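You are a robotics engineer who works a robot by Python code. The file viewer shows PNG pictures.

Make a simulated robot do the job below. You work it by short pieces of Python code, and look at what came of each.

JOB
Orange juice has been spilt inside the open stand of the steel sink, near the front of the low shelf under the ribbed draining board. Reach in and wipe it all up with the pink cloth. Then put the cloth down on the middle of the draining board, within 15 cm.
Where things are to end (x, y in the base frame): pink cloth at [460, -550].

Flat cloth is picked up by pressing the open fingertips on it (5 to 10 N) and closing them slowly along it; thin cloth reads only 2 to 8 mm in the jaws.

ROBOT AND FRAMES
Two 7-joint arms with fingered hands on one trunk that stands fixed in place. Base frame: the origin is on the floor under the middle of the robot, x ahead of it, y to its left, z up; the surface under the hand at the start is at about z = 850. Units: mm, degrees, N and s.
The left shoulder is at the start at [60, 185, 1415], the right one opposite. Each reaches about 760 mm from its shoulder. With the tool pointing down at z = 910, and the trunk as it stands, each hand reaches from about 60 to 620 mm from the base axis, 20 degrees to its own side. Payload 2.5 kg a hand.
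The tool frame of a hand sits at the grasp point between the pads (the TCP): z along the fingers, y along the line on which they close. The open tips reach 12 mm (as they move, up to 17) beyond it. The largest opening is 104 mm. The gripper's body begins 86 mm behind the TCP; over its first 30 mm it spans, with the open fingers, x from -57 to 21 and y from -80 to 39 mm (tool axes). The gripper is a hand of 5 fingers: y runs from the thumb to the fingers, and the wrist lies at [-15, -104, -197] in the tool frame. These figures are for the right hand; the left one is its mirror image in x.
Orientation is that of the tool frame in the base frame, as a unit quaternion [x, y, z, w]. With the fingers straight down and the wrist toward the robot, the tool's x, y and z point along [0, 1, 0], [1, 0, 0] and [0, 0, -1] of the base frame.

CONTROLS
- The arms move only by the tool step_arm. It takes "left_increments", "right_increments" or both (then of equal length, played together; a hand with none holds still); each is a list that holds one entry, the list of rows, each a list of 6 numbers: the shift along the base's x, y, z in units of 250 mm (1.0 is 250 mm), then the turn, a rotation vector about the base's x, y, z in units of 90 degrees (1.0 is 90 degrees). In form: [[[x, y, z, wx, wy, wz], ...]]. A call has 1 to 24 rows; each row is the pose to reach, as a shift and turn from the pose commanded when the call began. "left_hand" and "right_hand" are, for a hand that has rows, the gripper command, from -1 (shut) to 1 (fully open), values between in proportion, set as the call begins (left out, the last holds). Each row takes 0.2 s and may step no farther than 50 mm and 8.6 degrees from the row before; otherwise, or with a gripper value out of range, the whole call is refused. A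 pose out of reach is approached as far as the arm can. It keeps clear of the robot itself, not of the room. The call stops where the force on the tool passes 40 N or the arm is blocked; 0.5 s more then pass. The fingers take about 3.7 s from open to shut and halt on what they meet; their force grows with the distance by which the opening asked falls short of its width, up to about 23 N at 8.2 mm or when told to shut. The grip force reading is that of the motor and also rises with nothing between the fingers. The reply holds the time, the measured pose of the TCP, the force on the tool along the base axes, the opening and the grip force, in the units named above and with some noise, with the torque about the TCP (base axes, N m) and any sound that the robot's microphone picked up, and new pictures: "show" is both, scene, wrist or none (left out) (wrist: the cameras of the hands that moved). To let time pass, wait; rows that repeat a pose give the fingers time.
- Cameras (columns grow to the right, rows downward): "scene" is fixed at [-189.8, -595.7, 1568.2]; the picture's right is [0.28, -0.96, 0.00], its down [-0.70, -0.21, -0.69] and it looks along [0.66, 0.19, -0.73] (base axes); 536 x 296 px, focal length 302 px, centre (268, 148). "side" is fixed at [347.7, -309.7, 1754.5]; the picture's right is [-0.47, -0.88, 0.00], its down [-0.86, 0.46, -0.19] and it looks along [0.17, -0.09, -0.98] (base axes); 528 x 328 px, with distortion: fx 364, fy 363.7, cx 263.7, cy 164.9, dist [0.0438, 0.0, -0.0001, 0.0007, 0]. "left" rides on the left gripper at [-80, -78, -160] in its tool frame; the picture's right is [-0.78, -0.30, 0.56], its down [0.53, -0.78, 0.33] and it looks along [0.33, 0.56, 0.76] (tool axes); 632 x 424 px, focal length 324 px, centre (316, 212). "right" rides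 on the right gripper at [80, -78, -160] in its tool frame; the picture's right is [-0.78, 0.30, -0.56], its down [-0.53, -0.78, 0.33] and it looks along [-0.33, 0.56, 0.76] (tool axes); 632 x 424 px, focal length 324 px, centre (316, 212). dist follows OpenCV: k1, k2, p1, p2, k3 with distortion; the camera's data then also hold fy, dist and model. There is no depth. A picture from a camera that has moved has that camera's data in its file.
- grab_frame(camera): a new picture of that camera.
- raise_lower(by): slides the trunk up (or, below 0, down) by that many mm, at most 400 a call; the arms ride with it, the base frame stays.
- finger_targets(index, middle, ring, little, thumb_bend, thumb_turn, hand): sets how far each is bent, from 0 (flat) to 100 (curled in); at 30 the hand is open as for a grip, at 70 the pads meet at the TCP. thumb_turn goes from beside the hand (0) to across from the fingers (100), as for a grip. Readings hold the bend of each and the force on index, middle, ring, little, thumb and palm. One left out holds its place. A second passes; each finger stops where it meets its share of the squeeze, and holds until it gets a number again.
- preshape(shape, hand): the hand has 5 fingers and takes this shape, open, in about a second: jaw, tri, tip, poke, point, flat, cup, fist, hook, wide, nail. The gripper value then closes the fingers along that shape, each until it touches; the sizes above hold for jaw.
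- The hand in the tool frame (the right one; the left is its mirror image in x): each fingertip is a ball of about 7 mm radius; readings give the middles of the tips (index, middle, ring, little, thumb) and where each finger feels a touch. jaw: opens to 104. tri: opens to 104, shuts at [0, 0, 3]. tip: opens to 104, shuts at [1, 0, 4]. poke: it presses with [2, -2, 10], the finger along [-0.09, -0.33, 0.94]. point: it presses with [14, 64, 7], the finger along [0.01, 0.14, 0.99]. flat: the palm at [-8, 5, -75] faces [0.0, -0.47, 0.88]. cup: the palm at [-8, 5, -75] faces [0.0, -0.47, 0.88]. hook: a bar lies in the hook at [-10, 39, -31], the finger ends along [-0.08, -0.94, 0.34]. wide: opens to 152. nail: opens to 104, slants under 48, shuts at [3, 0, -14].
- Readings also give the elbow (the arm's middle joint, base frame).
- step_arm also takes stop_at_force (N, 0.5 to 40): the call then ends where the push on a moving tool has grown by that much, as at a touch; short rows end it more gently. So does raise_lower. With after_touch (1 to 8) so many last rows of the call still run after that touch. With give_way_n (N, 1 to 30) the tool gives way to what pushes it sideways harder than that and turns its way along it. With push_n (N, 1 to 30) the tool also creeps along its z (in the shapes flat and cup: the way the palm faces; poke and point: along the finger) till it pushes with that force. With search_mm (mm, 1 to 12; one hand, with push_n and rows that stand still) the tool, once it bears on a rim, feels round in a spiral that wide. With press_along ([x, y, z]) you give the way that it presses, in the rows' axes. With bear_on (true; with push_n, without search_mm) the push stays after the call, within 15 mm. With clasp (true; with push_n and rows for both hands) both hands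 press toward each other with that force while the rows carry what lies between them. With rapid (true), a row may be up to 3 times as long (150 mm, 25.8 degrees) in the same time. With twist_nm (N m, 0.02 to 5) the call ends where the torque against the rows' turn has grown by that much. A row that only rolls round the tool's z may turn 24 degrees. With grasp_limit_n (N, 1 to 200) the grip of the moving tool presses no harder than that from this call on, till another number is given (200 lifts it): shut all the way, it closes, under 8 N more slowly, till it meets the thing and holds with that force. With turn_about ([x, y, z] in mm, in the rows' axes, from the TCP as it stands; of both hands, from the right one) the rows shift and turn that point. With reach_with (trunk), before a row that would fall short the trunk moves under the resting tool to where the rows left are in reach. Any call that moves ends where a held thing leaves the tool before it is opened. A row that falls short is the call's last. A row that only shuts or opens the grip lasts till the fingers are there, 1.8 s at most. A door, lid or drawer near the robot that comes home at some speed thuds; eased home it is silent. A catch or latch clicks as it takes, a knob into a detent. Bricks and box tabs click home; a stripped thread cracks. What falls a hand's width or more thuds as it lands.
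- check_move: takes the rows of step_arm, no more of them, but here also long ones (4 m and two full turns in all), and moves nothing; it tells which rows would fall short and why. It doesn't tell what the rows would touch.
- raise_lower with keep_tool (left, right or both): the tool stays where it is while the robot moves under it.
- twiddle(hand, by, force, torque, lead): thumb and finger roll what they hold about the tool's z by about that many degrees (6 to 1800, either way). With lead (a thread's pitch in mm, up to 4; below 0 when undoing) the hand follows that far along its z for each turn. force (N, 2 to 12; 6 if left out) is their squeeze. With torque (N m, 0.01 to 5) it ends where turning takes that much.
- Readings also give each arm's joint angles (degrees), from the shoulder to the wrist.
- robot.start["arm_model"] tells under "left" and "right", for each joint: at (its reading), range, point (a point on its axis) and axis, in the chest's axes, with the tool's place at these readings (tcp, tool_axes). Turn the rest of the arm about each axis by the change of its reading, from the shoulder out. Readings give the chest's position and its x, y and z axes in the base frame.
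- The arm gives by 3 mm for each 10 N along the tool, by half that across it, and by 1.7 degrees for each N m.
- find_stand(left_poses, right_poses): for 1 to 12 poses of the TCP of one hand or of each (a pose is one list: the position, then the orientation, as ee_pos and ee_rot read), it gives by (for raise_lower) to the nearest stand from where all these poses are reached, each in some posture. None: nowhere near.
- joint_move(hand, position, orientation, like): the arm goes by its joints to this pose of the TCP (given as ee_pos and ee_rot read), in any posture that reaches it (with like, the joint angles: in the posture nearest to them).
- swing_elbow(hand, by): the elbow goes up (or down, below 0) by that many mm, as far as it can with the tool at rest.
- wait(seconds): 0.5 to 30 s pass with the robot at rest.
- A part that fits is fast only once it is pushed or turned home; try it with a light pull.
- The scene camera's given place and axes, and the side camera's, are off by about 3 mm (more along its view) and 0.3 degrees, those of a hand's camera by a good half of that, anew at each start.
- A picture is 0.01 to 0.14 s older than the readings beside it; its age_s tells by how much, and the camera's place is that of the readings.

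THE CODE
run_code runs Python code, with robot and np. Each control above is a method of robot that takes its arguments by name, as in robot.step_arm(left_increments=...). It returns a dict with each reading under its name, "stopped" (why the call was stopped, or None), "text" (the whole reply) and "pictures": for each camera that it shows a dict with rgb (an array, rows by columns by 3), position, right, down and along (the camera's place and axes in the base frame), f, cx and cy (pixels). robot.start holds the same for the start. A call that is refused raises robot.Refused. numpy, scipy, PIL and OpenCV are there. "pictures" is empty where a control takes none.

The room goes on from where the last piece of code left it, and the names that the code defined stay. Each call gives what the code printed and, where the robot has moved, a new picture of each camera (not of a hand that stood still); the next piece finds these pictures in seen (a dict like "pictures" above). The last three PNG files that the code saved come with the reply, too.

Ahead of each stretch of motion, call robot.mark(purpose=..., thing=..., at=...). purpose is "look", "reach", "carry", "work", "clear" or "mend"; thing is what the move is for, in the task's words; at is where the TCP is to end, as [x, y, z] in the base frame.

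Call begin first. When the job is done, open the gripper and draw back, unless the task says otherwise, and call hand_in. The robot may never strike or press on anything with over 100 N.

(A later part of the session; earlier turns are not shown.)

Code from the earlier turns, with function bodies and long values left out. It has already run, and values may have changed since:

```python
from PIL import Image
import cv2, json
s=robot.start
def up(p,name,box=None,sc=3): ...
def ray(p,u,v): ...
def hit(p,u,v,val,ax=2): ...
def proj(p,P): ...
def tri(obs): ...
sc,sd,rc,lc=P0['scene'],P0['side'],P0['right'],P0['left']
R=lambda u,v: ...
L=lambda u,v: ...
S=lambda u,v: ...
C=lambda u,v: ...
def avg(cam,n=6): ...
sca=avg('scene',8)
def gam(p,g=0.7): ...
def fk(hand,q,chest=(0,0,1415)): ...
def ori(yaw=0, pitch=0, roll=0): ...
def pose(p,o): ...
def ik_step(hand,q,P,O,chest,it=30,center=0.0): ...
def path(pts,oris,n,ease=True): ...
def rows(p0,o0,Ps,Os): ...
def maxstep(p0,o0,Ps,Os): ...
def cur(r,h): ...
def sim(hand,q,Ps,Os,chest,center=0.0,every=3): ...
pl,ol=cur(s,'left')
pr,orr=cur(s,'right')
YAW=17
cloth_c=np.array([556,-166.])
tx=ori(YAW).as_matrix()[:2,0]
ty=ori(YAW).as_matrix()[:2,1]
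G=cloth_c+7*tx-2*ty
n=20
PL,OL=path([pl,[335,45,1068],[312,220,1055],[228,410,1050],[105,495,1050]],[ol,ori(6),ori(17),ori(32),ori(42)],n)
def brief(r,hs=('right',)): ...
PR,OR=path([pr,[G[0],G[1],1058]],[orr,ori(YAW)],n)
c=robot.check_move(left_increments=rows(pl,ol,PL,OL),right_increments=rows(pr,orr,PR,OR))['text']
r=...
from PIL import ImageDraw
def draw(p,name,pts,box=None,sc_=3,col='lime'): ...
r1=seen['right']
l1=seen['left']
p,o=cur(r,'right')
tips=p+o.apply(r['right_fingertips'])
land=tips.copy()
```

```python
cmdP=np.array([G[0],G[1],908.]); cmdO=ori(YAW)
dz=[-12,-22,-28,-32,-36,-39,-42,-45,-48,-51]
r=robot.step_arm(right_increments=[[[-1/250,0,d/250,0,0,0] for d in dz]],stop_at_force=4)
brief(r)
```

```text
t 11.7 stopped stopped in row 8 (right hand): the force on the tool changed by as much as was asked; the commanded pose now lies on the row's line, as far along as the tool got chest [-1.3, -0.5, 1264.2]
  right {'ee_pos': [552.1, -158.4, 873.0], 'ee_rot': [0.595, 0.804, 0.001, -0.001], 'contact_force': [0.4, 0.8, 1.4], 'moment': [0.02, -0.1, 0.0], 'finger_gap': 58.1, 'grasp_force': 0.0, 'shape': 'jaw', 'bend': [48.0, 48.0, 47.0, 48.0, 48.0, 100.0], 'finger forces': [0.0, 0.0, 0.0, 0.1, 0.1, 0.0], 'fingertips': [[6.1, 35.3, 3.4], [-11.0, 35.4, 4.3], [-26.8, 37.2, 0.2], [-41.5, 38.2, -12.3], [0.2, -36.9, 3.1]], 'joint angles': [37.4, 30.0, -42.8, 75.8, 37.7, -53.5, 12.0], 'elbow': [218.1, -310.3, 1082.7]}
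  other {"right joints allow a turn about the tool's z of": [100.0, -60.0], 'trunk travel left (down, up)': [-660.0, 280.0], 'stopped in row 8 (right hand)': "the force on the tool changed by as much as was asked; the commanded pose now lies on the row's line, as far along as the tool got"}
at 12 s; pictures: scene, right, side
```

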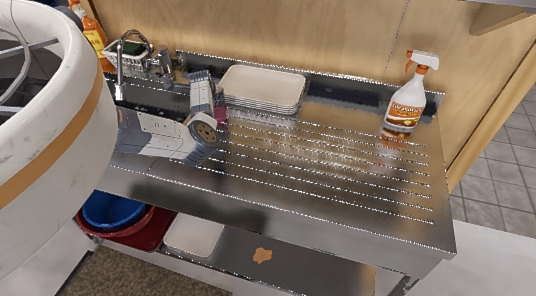

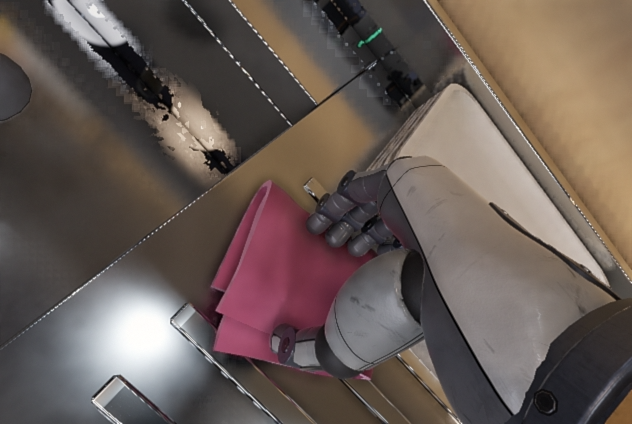

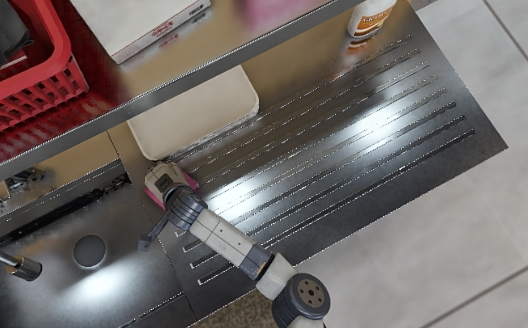

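```python
Z=[0,0,0,0,0,0]
r=robot.step_arm(right_increments=[[Z]*4],push_n=7); brief(r)
r=robot.step_arm(right_increments=[[Z]*12],push_n=7,right_hand=-1); brief(r)
p=robot.grab_frame(camera='right')['pictures']['right']; up(gam(p,.8),'a.png',(160,140,440,400),4)
```

```text
t 12.8 stopped None chest [-1.8, 0.4, 1264.3]
  right {'ee_pos': [552.9, -158.6, 871.5], 'ee_rot': [0.595, 0.804, 0.006, 0.004], 'contact_force': [0.5, -0.9, 7.3], 'mean force': [0.4, 0.09, 4.58], 'moment': [0.03, -0.21, 0.03], 'finger_gap': 57.7, 'grasp_force': 0.1, 'shape': 'jaw', 'bend': [48.0, 48.0, 47.0, 48.0, 48.0, 100.0], 'finger forces': [0.0, 0.0, 0.0, 0.0, 0.0, 0.1], 'fingertips': [[6.1, 35.3, 3.4], [-11.0, 35.4, 4.3], [-26.8, 37.2, 0.2], [-41.5, 38.2, -12.3], [0.2, -36.9, 3.1]], 'joint angles': [36.9, 30.0, -42.7, 75.7, 37.3, -52.6, 12.0], 'elbow': [213.3, -307.8, 1081.6]}
  other {"right joints allow a turn about the tool's z of": [100.0, -60.0], 'trunk travel left (down, up)': [-660.0, 280.0]}
t 17.5 stopped None chest [-1.7, 0.4, 1264.2]
  right {'ee_pos': [553.2, -158.8, 872.3], 'ee_rot': [0.595, 0.804, 0.005, 0.001], 'contact_force': [1.5, 1.2, 6.6], 'mean force': [0.82, -0.36, 7.29], 'moment': [-0.01, -0.07, -0.04], 'finger_gap': 3.2, 'grasp_force': 22.5, 'shape': 'jaw', 'bend': [68.0, 68.0, 71.0, 71.0, 63.0, 100.0], 'finger forces': [0.0, 0.0, 0.0, 0.1, 0.0, 0.0], 'fingertips': [[12.2, 7.3, 3.8], [-10.8, 7.9, 3.6], [-27.8, 3.8, 1.0], [-41.2, 3.3, -11.9], [1.1, -18.2, 3.6]], 'joint angles': [37.2, 29.9, -42.7, 75.5, 37.6, -52.8, 11.8], 'elbow': [217.0, -306.5, 1084.1]}
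  other {"right joints allow a turn about the tool's z of": [100.0, -60.0], 'trunk travel left (down, up)': [-660.0, 280.0]}
at 18 s; pictures: scene, right, side, a.png
```

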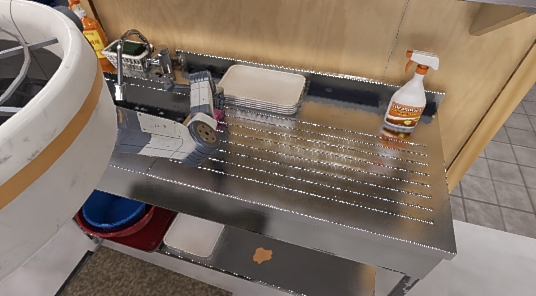

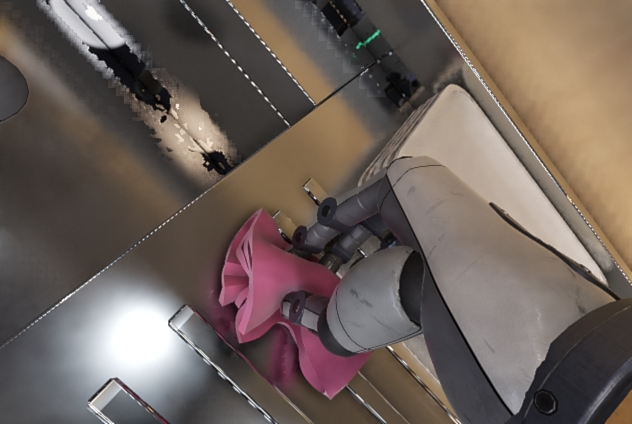

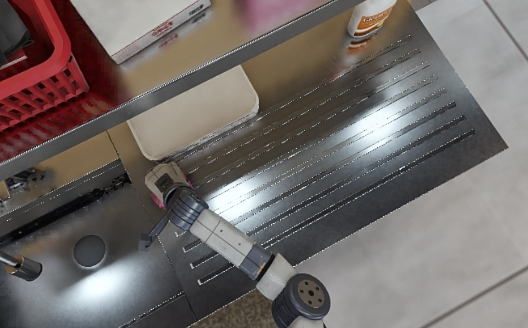

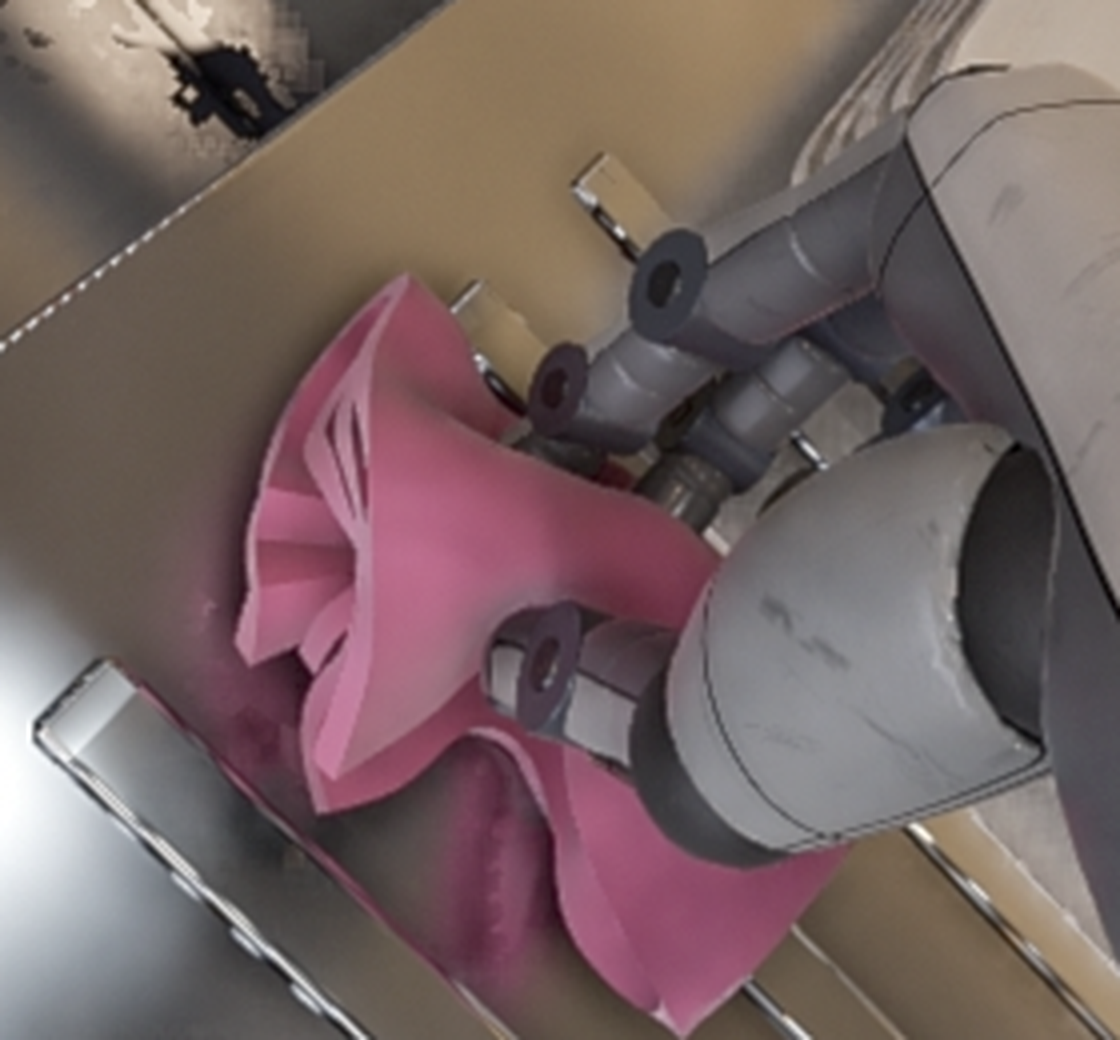

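```python
def go(pts,oris,n,check=True,ease=True,**kw):
    global r
    p0,o0=cur(r,'right')
    Ps,Os=path([p0]+list(pts),[o0]+list(oris),n,ease)
    ms=maxstep(p0,o0,Ps,Os); rw=rows(p0,o0,Ps,Os)
    c=robot.check_move(right_increments=rw)['text']
    print(ms,c.split('\n')[0])
    if check and not c.startswith('every row'): return False
    r=robot.step_arm(right_increments=rw,**kw); brief(r); return r['stopped'] is None
p0,o0=cur(r,'right')
Ps,Os=path([p0,[545,-168,920],[500,-235,965],[390,-370,975],[260,-470,975],[130,-520,960]],[o0,ori(16),ori(8),ori(-8),ori(-24),ori(-38)],22)
print(robot.check_move(right_increments=rows(p0,o0,Ps,Os))['text'])
robot.mark(purpose='carry',thing='pink cloth to the spilt juice on the low shelf',at=[130.0,-520.0,960.0])
go([[547,-166,915],[505,-230,962],[410,-350,980]],[ori(16),ori(8),ori(-6)],13)
p=robot.grab_frame(camera='right')['pictures']['right']; up(gam(p,.8),'a.png',(160,140,440,424),4)
p=robot.grab_frame(camera='scene')['pictures']['scene']; up(gam(p,.8),'b.png',(170,70,330,190),7)
```

```text
every row is in reach
right fingertips at the last pose, as now bent (base frame): [[142.0, -515.0, 951.0], [129.0, -535.0, 951.0], [115.0, -545.0, 954.0], [105.0, -555.0, 967.0], [115.0, -509.0, 951.0]]
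(np.float64(31.252225535372915), np.float64(2.613446820018389)) every row is in reach
t 20.6 stopped None chest [0.2, -0.1, 1265.6]
  right {'ee_pos': [409.8, -348.9, 977.1], 'ee_rot': [0.743, 0.67, -0.006, -0.002], 'contact_force': [0.4, -0.3, 0.0], 'moment': [0.03, 0.02, 0.11], 'finger_gap': 0.0, 'grasp_force': 23.0, 'shape': 'jaw', 'bend': [67.0, 67.0, 71.0, 72.0, 65.0, 100.0], 'finger forces': [0.1, 0.0, 0.1, 0.0, 0.0, 0.2], 'fingertips': [[4.8, 6.9, 3.9], [-12.2, 9.0, 4.9], [-27.8, 2.0, 1.0], [-41.2, 1.5, -12.2], [-4.3, -17.1, 3.5]], 'joint angles': [-5.3, 88.1, -13.9, 117.1, 51.0, -46.3, 49.2], 'elbow': [76.5, -458.3, 1249.7]}
  other {"right joints allow a turn about the tool's z of": [140.0, -20.0], 'trunk travel left (down, up)': [-660.0, 280.0]}
at 21 s; pictures: scene, right, side, a.png, b.png
```

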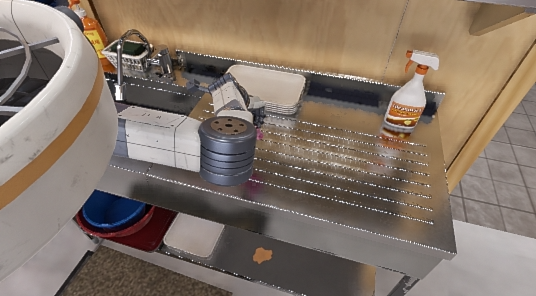

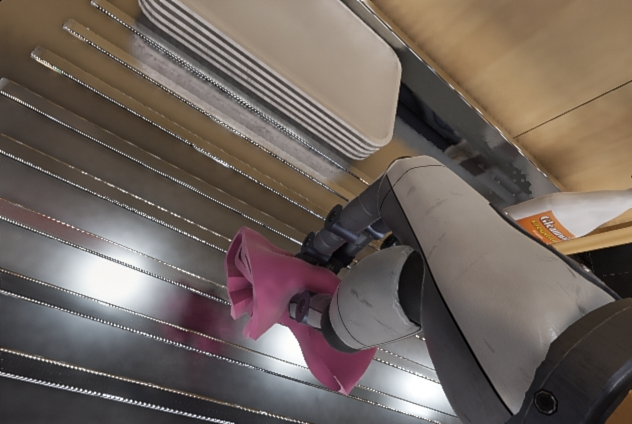

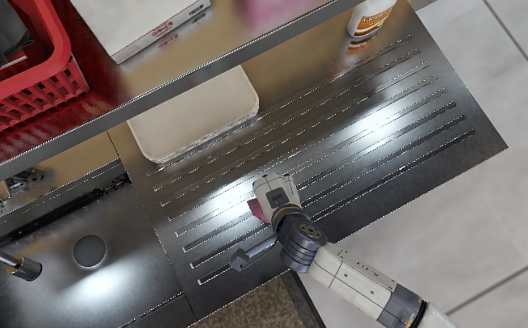

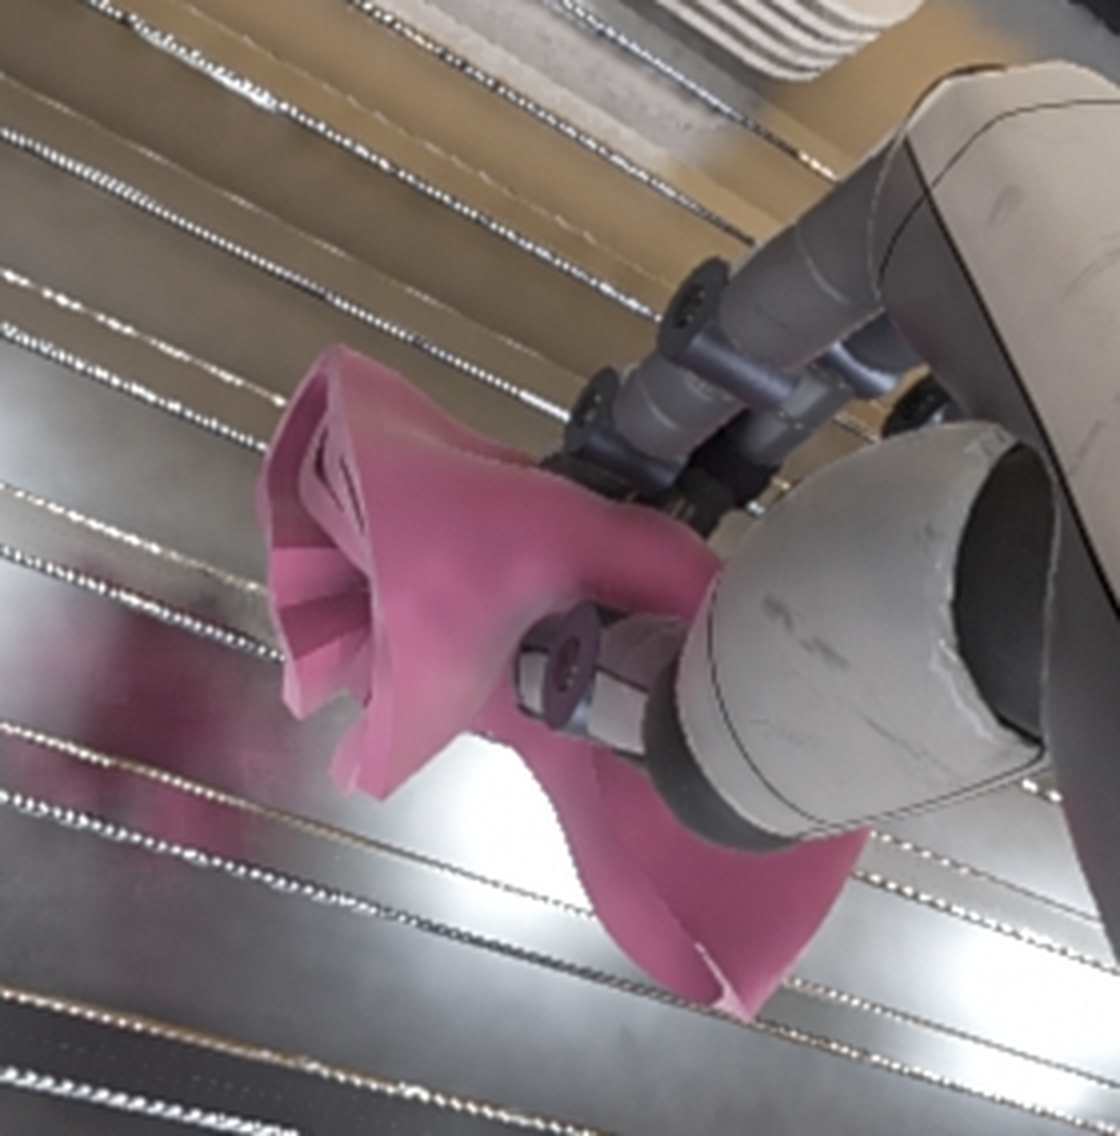

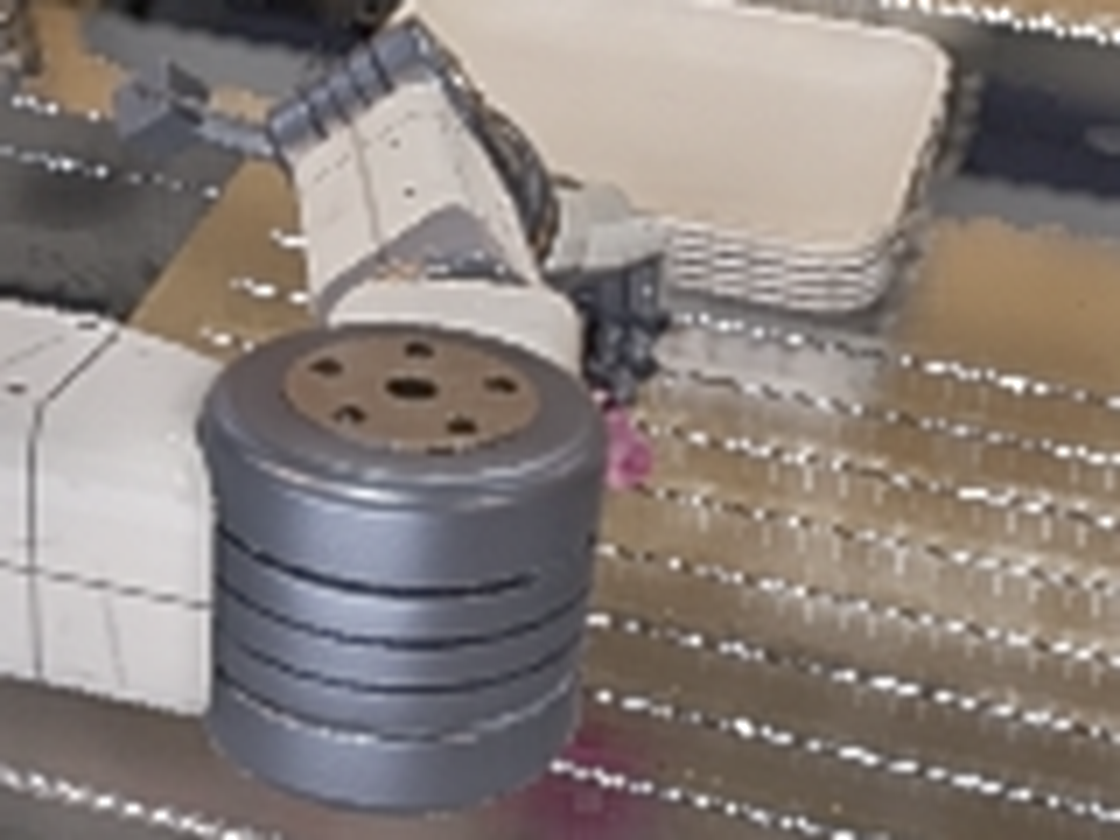

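```python
go([[280,-455,978],[140,-510,950]],[ori(-21),ori(-35)],12)
r2=robot.grab_frame(camera='right')['pictures']['right']; up(gam(r2,.75),'a.png',None,2)
```

```text
(np.float64(35.92853540492341), np.float64(3.260044073243168)) every row is in reach
t 24.9 stopped None chest [0.3, -0.2, 1265.8]
  right {'ee_pos': [137.4, -510.0, 947.1], 'ee_rot': [0.887, 0.461, 0.001, 0.0], 'contact_force': [0.0, 0.0, -0.4], 'moment': [-0.03, 0.02, 0.1], 'finger_gap': 0.0, 'grasp_force': 23.4, 'shape': 'jaw', 'bend': [69.0, 67.0, 70.0, 72.0, 65.0, 100.0], 'finger forces': [0.0, 0.0, 0.0, 0.0, 0.0, 0.0], 'fingertips': [[5.3, 6.2, 5.3], [-11.6, 8.7, 5.5], [-27.9, 3.6, 0.5], [-41.2, 1.5, -12.2], [-7.0, -16.9, 3.0]], 'joint angles': [-43.6, 13.2, 73.8, 119.2, 56.5, -72.1, -12.8], 'elbow': [-116.6, -265.5, 1074.8]}
  other {"right joints allow a turn about the tool's z of": [260.0, -190.0], 'trunk travel left (down, up)': [-660.0, 280.0]}
at 25 s; pictures: scene, right, side, a.png
```

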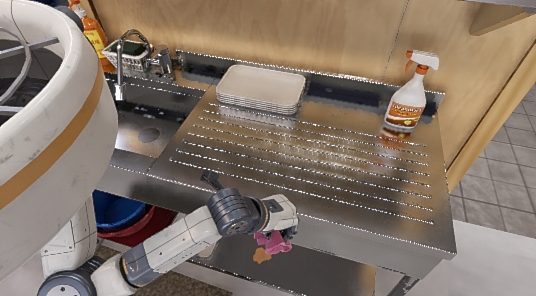

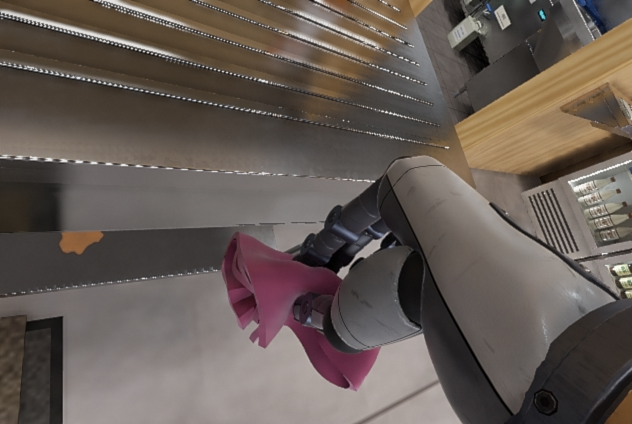

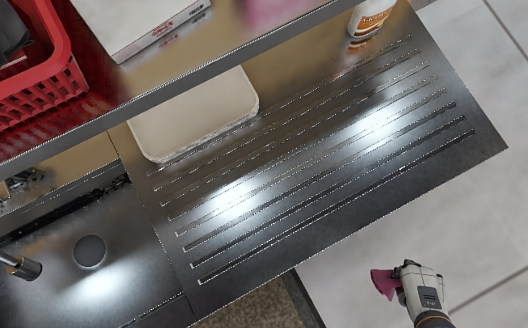

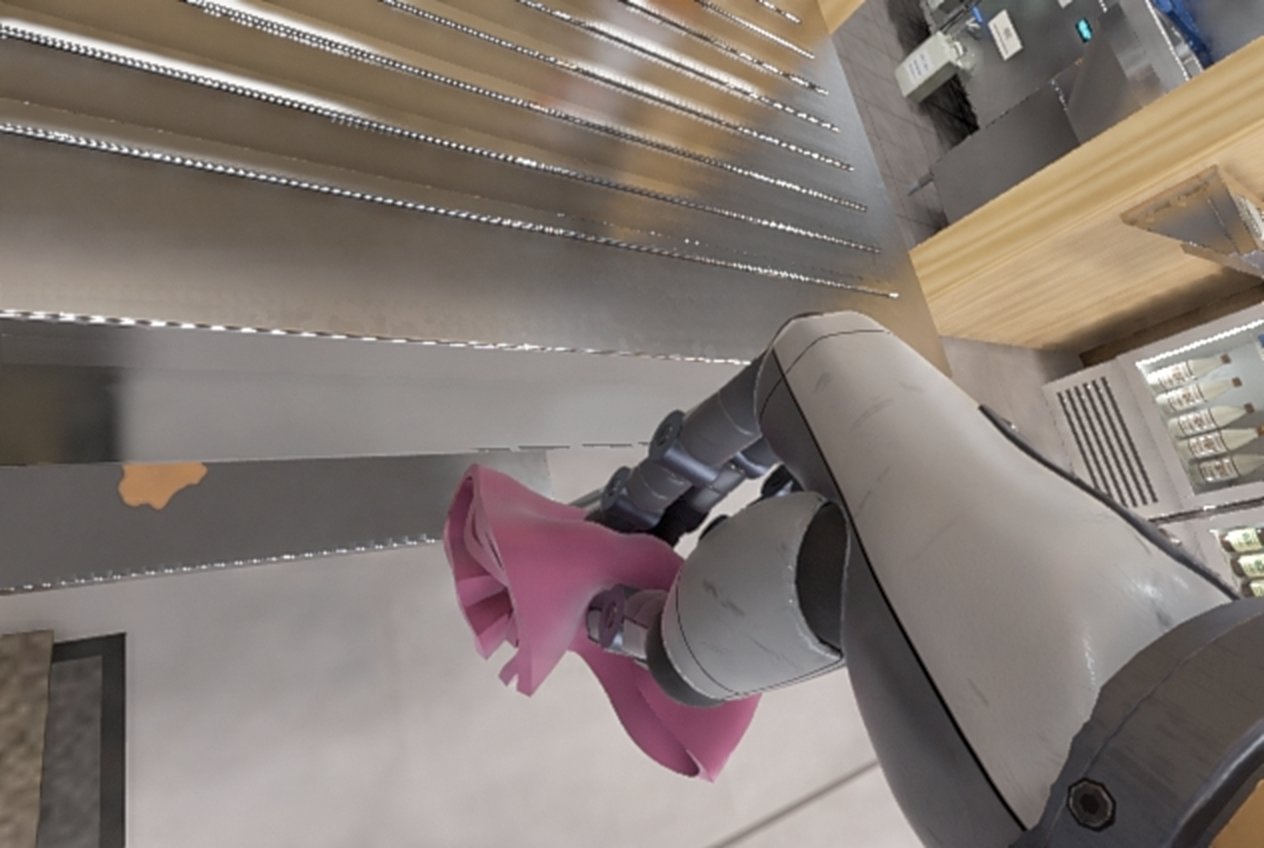

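```python
s2=avg('scene',4)
up(gam(s2,.9),'a.png',(0,0,240,296),4)
up(gam(sca,.9),'b.png',(0,0,240,296),4)
print('spill tip',tri([(r2,159/2,509/2),C(597,418)]))
print('spill left',tri([(r2,119/2,490/2),C(564,392)]))
print('spill right',tri([(r2,206/2,470/2),C(660,385)]))
for z in (150,175,200,225): print(z,hit(r2,20/2,589/2,z),hit(r2,400/2,543/2,z),hit(*C(545,492),z))
for x in (250,255,260,265): print(hit(r2,100,230,x,0),hit(*C(420,222),x,0))
```

```text
spill tip (array([ 332.1, -401.4,  215.4]), [1.1, 1.1])
spill left (array([ 363. , -361.8,  181.3]), [5.0, 5.0])
spill right (array([ 375.1, -447.5,  219.9]), [0.2, 0.2])
150 [ 271.2 -281.1  150. ] [ 274.  -682.6  150. ] [ 277.5 -366.2  150. ]
175 [ 267.2 -284.2  175. ] [ 270.  -675.2  175. ] [ 269.3 -370.3  175. ]
200 [ 263.3 -287.3  200. ] [ 265.9 -667.8  200. ] [ 261.1 -374.3  200. ]
225 [ 259.3 -290.4  225. ] [ 261.9 -660.3  225. ] [ 252.8 -378.4  225. ]
[ 250.  -420.   674.7] [ 250.  -312.9  664.7]
[ 255.  -420.8  658.2] [ 255.  -309.7  654.4]
[ 260.  -421.6  641.7] [ 260.  -306.5  644.2]
[ 265.  -422.4  625.2] [ 265.  -303.3  633.9]
at 25 s; pictures: a.png, b.png
```

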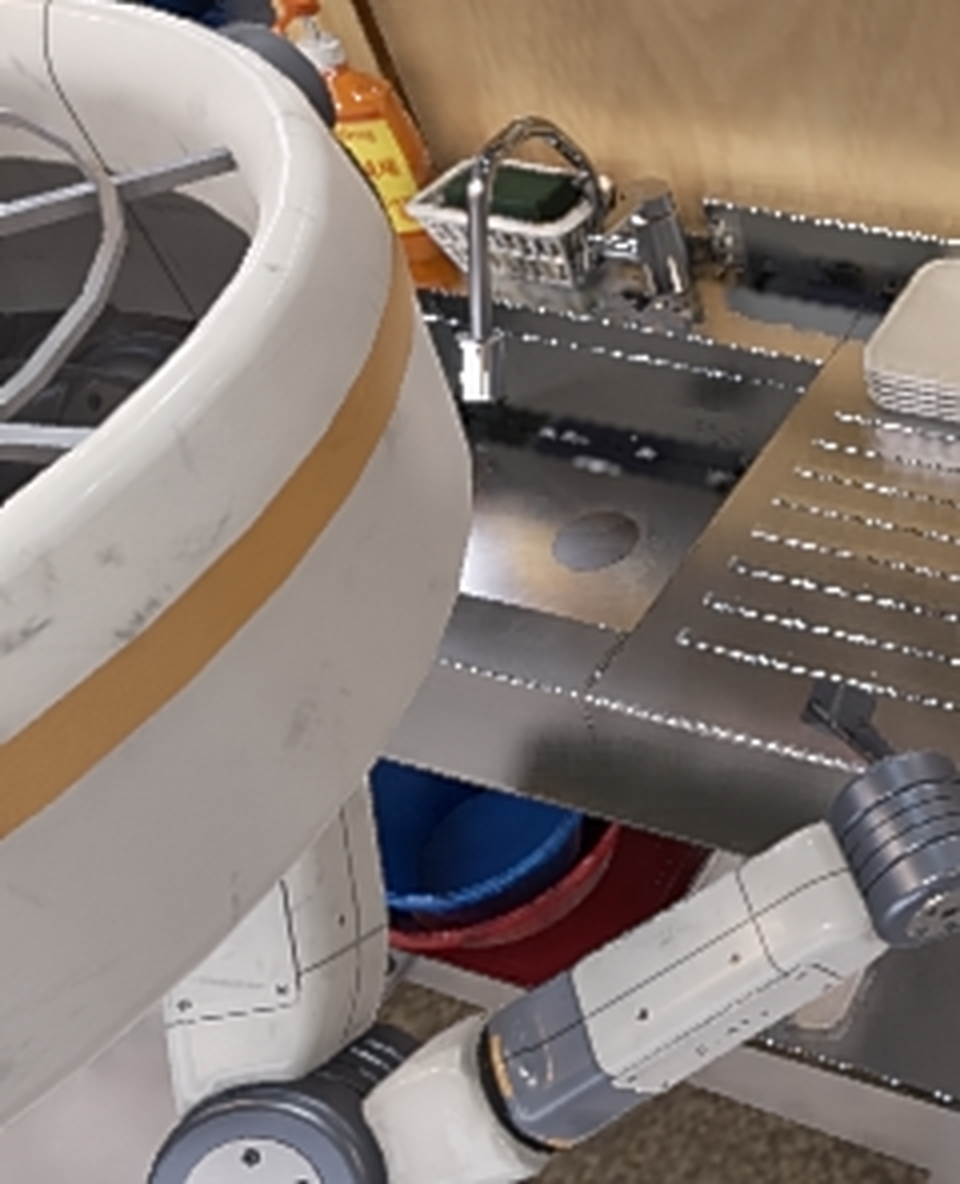

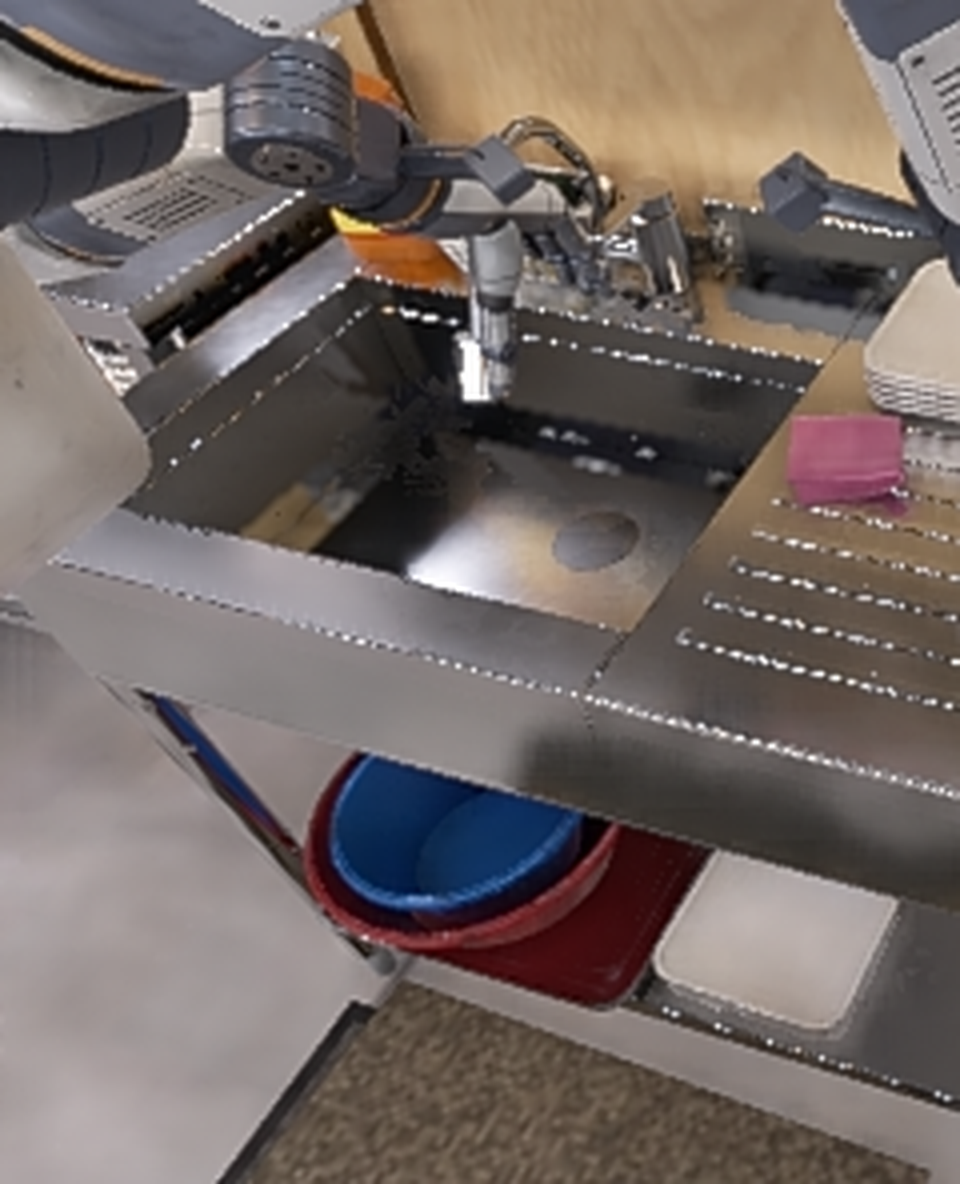

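```python
robot.mark(purpose='carry',thing='pink cloth down to the low shelf',at=[138.0,-510.0,330.0])
r=robot.raise_lower(by=-400); brief(r,('left','right'))
r3=robot.grab_frame(camera='right')['pictures']['right']; up(gam(r3,.75),'a.png',None,2)
```

```text
t 30.3 stopped None chest [-0.0, 0.5, 865.7]
  left {'ee_pos': [106.8, 493.8, 499.5], 'ee_rot': [0.407, 0.913, -0.002, 0.0], 'contact_force': [0.1, -0.6, 0.5], 'moment': [0.01, 0.02, -0.01], 'finger_gap': 103.7, 'grasp_force': 0.0, 'shape': 'jaw', 'bend': [30.0, 30.0, 30.0, 30.0, 30.0, 97.0], 'finger forces': [0.1, 0.1, 0.0, 0.0, 0.0, 0.0], 'fingertips': [[-6.1, 57.5, 2.9], [10.4, 58.2, 3.8], [28.0, 60.0, 0.3], [43.1, 56.9, -19.1], [-0.3, -59.7, 1.8]], 'joint angles': [68.4, 134.3, -131.9, 118.5, -18.8, -17.1, 115.6], 'elbow': [-111.4, 388.9, 918.8]}
  right {'ee_pos': [137.7, -509.6, 546.2], 'ee_rot': [0.887, 0.461, 0.001, 0.0], 'contact_force': [-1.4, -0.4, 0.0], 'moment': [-0.04, 0.03, 0.1], 'finger_gap': 0.0, 'grasp_force': 22.9, 'shape': 'jaw', 'bend': [69.0, 67.0, 70.0, 72.0, 65.0, 100.0], 'finger forces': [0.0, 0.0, 0.1, 0.0, 0.0, 0.0], 'fingertips': [[5.3, 6.2, 5.3], [-11.6, 8.7, 5.5], [-27.9, 3.6, 0.5], [-41.2, 1.5, -12.2], [-7.0, -16.9, 3.0]], 'joint angles': [-43.3, 13.2, 73.8, 119.2, 56.2, -72.4, -12.9], 'elbow': [-113.2, -265.0, 671.9]}
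  other {'trunk travel left (down, up)': [-260.0, 680.0]}
at 30 s; pictures: scene, right, left, side, a.png
```

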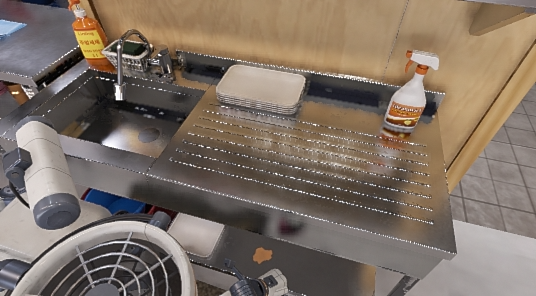

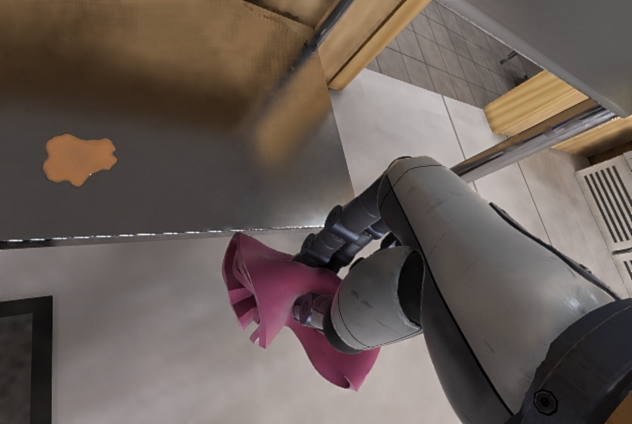

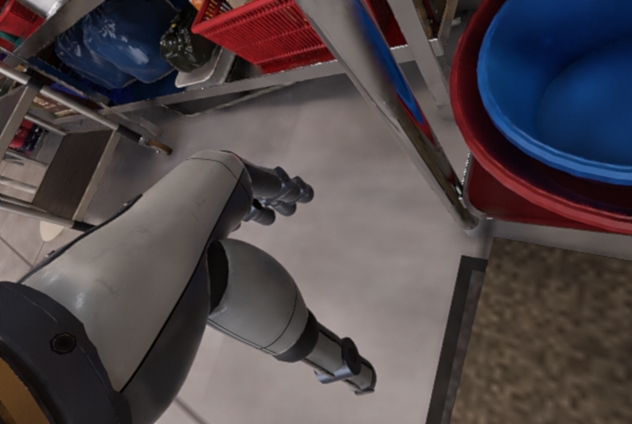

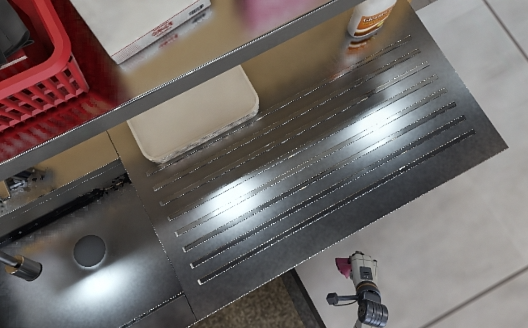

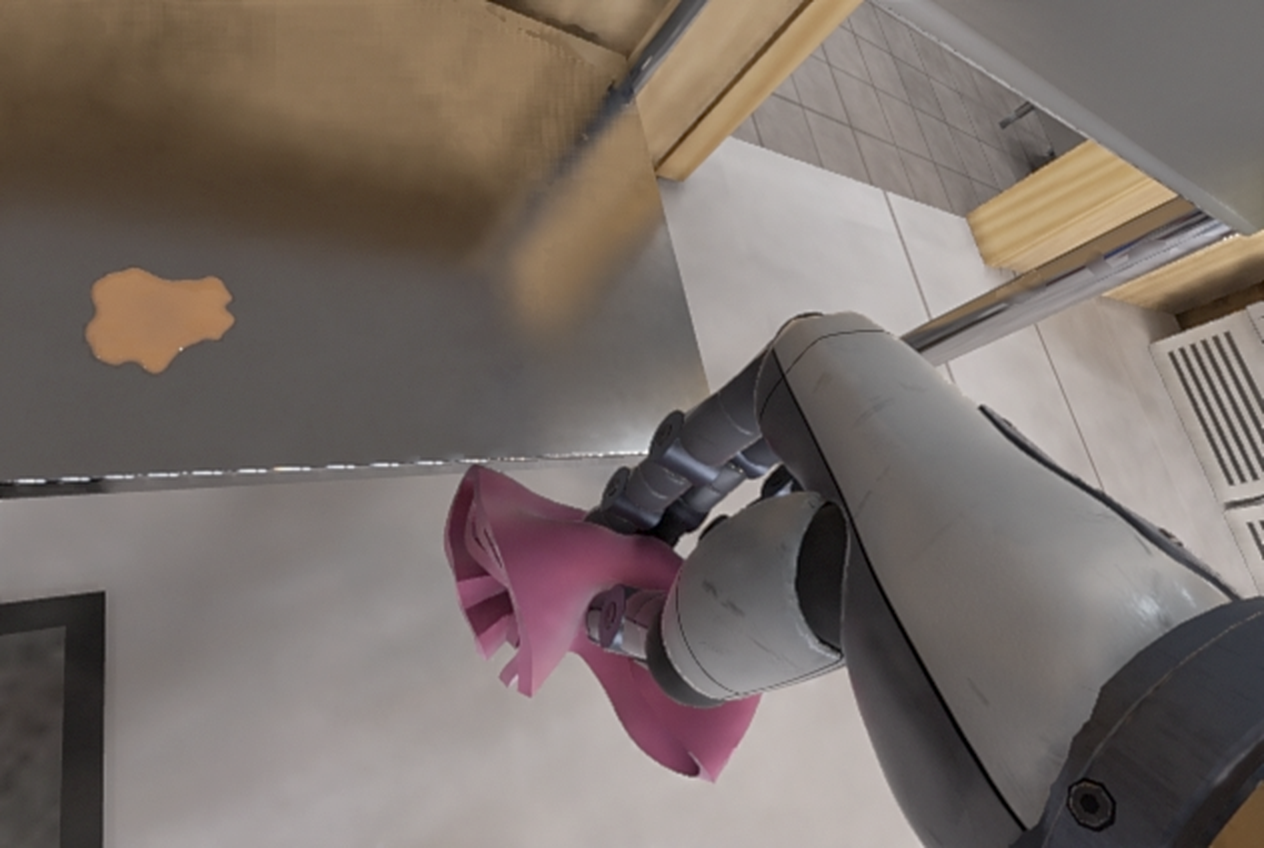

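```python
s3=dict(seen['scene']); s2s=dict(s2); s2s['position']=s2['position']-np.array([0,0,400.])
print('head',tri([(s2s,62,28),(s3,57,212)]))
for y in (-100,0,100): print('head front',hit(s3,78,200,y,1),hit(s3,55,125,y,1))
print('spill tip',tri([(r3,155/2,373/2),(r2,159/2,509/2),C(597,418)]))
print('spill right',tri([(r3,234/2,320/2),(r2,206/2,470/2),C(660,385)]))
print('spill far',tri([(r3,133/2,268/2),C(605,337)]))
def spillmask(p):
    a=np.array(p['rgb']).astype(np.uint8); h=cv2.cvtColor(a,cv2.COLOR_RGB2HSV)
    return ((h[...,0]>5)&(h[...,0]<18)&(h[...,1]>80)&(h[...,2]>110)).astype(np.uint8)
def outline(p,box,z):
    m=np.zeros(np.array(p['rgb']).shape[:2],np.uint8); m[box[1]:box[3],box[0]:box[2]]=spillmask(p)[box[1]:box[3],box[0]:box[2]]
    cs,_=cv2.findContours(m,cv2.RETR_EXTERNAL,cv2.CHAIN_APPROX_NONE)
    c=max(cs,key=len)[:,0]
    return np.array([hit(p,u+.5,v+.5,z) for u,v in c])
for z in (160,180,200,220):
    a=outline(r3,(30,125,130,195),z); b=outline(sca,(245,243,280,270),z)
    print(z,a.min(0)[:2],a.max(0)[:2],b.min(0)[:2],b.max(0)[:2],'front',hit(r3,100,236,z)[0].round(1),hit(*C(545,492),z)[0].round(1))
print('tray right',hit(*C(420,226),200),hit(*C(345,385),200),hit(*C(420,226),240),hit(*C(345,385),240))
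```

```text
head (array([  37.9, -186.7, 1033.8]), [86.0, 86.0])
head front [  42.8 -100.  1018.2] [  95.  -100.  1190.5]
head front [ 89.7   0.  907.3] [ 152.4    0.  1114.4]
head front [136.6 100.  796.3] [ 209.9  100.  1038.2]
spill tip (array([ 334.4, -400.6,  205.3]), [1.6, 1.9, 1.5])
spill right (array([ 378.9, -447.2,  206.1]), [2.1, 1.1, 2.2])
spill far (array([ 399.7, -387.8,  228. ]), [1.7, 1.7])
160 [ 353.4 -451.1] [ 437.4 -362.5] [ 351.8 -439.2] [ 431.2 -355.2] front 274.8 274.2
180 [ 344.9 -449.2] [ 425.7 -363.9] [ 344.1 -441.4] [ 422.4 -358.6] front 269.1 267.6
200 [ 336.3 -447.3] [ 414.1 -365.2] [ 336.4 -443.6] [ 413.6 -362. ] front 263.4 261.1
220 [ 327.7 -445.4] [ 402.4 -366.6] [ 328.7 -445.8] [ 404.8 -365.4] front 257.7 254.5
tray right [ 472.1 -169.2  200. ] [ 300.1 -164.5  200. ] [ 452.7 -181.7  240. ] [ 285.8 -177.1  240. ]
at 30 s; pictures: none, as the robot has not moved
```

```python
SP=outline(r3,(30,125,130,195),202)
r=robot.raise_lower(by=-215); brief(r,('left','right'))
if r['stopped'] is None:
    robot.mark(purpose='reach',thing='spilt orange juice on the low shelf, with the pink cloth',at=[312.0,-398.0,225.0])
    go([[240,-455,312],[312,-398,262]],[ori(-20),ori(-8)],11)
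    r4=robot.grab_frame(camera='right')['pictures']['right']; draw(gam(r4,.75),'a.png',SP[::6],None,2)
```

```text
t 33.3 stopped None chest [-0.9, -0.2, 650.2]
  left {'ee_pos': [105.9, 493.9, 284.9], 'ee_rot': [0.407, 0.913, -0.002, 0.0], 'contact_force': [0.4, 0.9, -0.9], 'moment': [0.0, 0.01, -0.02], 'finger_gap': 103.7, 'grasp_force': 0.1, 'shape': 'jaw', 'bend': [30.0, 30.0, 30.0, 30.0, 30.0, 97.0], 'finger forces': [0.0, 0.2, 0.0, 0.1, 0.1, 0.0], 'fingertips': [[-6.1, 57.5, 2.9], [10.4, 58.2, 3.8], [28.0, 60.0, 0.3], [43.1, 56.9, -19.1], [-0.3, -59.7, 1.8]], 'joint angles': [68.4, 134.5, -131.7, 118.6, -18.2, -17.0, 114.9], 'elbow': [-111.7, 389.3, 703.3]}
  right {'ee_pos': [137.8, -509.1, 331.6], 'ee_rot': [0.888, 0.46, 0.001, 0.0], 'contact_force': [0.1, 0.1, -0.5], 'moment': [-0.04, 0.02, 0.15], 'finger_gap': 0.0, 'grasp_force': 22.6, 'shape': 'jaw', 'bend': [69.0, 67.0, 70.0, 72.0, 65.0, 100.0], 'finger forces': [0.1, 0.0, 0.0, 0.0, 0.1, 0.1], 'fingertips': [[5.3, 6.2, 5.3], [-11.6, 8.7, 5.5], [-27.9, 3.6, 0.5], [-41.2, 1.5, -12.2], [-7.0, -16.9, 3.0]], 'joint angles': [-43.4, 13.3, 73.9, 119.3, 56.4, -72.4, -12.7], 'elbow': [-114.5, -265.4, 458.5]}
  other {'trunk travel left (down, up)': [-45.0, 895.0]}
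(np.float64(27.9019555018359), np.float64(3.6010788338111293)) every row is in reach
t 36.0 stopped None chest [-0.9, -0.2, 650.4]
  right {'ee_pos': [312.2, -396.3, 262.1], 'ee_rot': [0.754, 0.657, -0.001, -0.002], 'contact_force': [0.1, -0.8, 0.2], 'moment': [0.03, 0.01, 0.02], 'finger_gap': 0.0, 'grasp_force': 23.1, 'shape': 'jaw', 'bend': [67.0, 67.0, 71.0, 72.0, 66.0, 100.0], 'finger forces': [0.0, 0.0, 0.0, 0.1, 0.0, 0.0], 'fingertips': [[5.1, 8.0, 4.8], [-11.6, 8.7, 5.5], [-27.8, 2.4, 0.8], [-41.2, 1.5, -12.2], [-3.2, -16.1, 4.4]], 'joint angles': [-25.8, 22.3, 35.8, 114.3, 40.9, -65.8, -13.2], 'elbow': [-34.8, -297.1, 422.5]}
  other {"right joints allow a turn about the tool's z of": [70.0, -190.0], 'trunk travel left (down, up)': [-45.0, 895.0]}
at 36 s; pictures: scene, right, left, side, a.png
```

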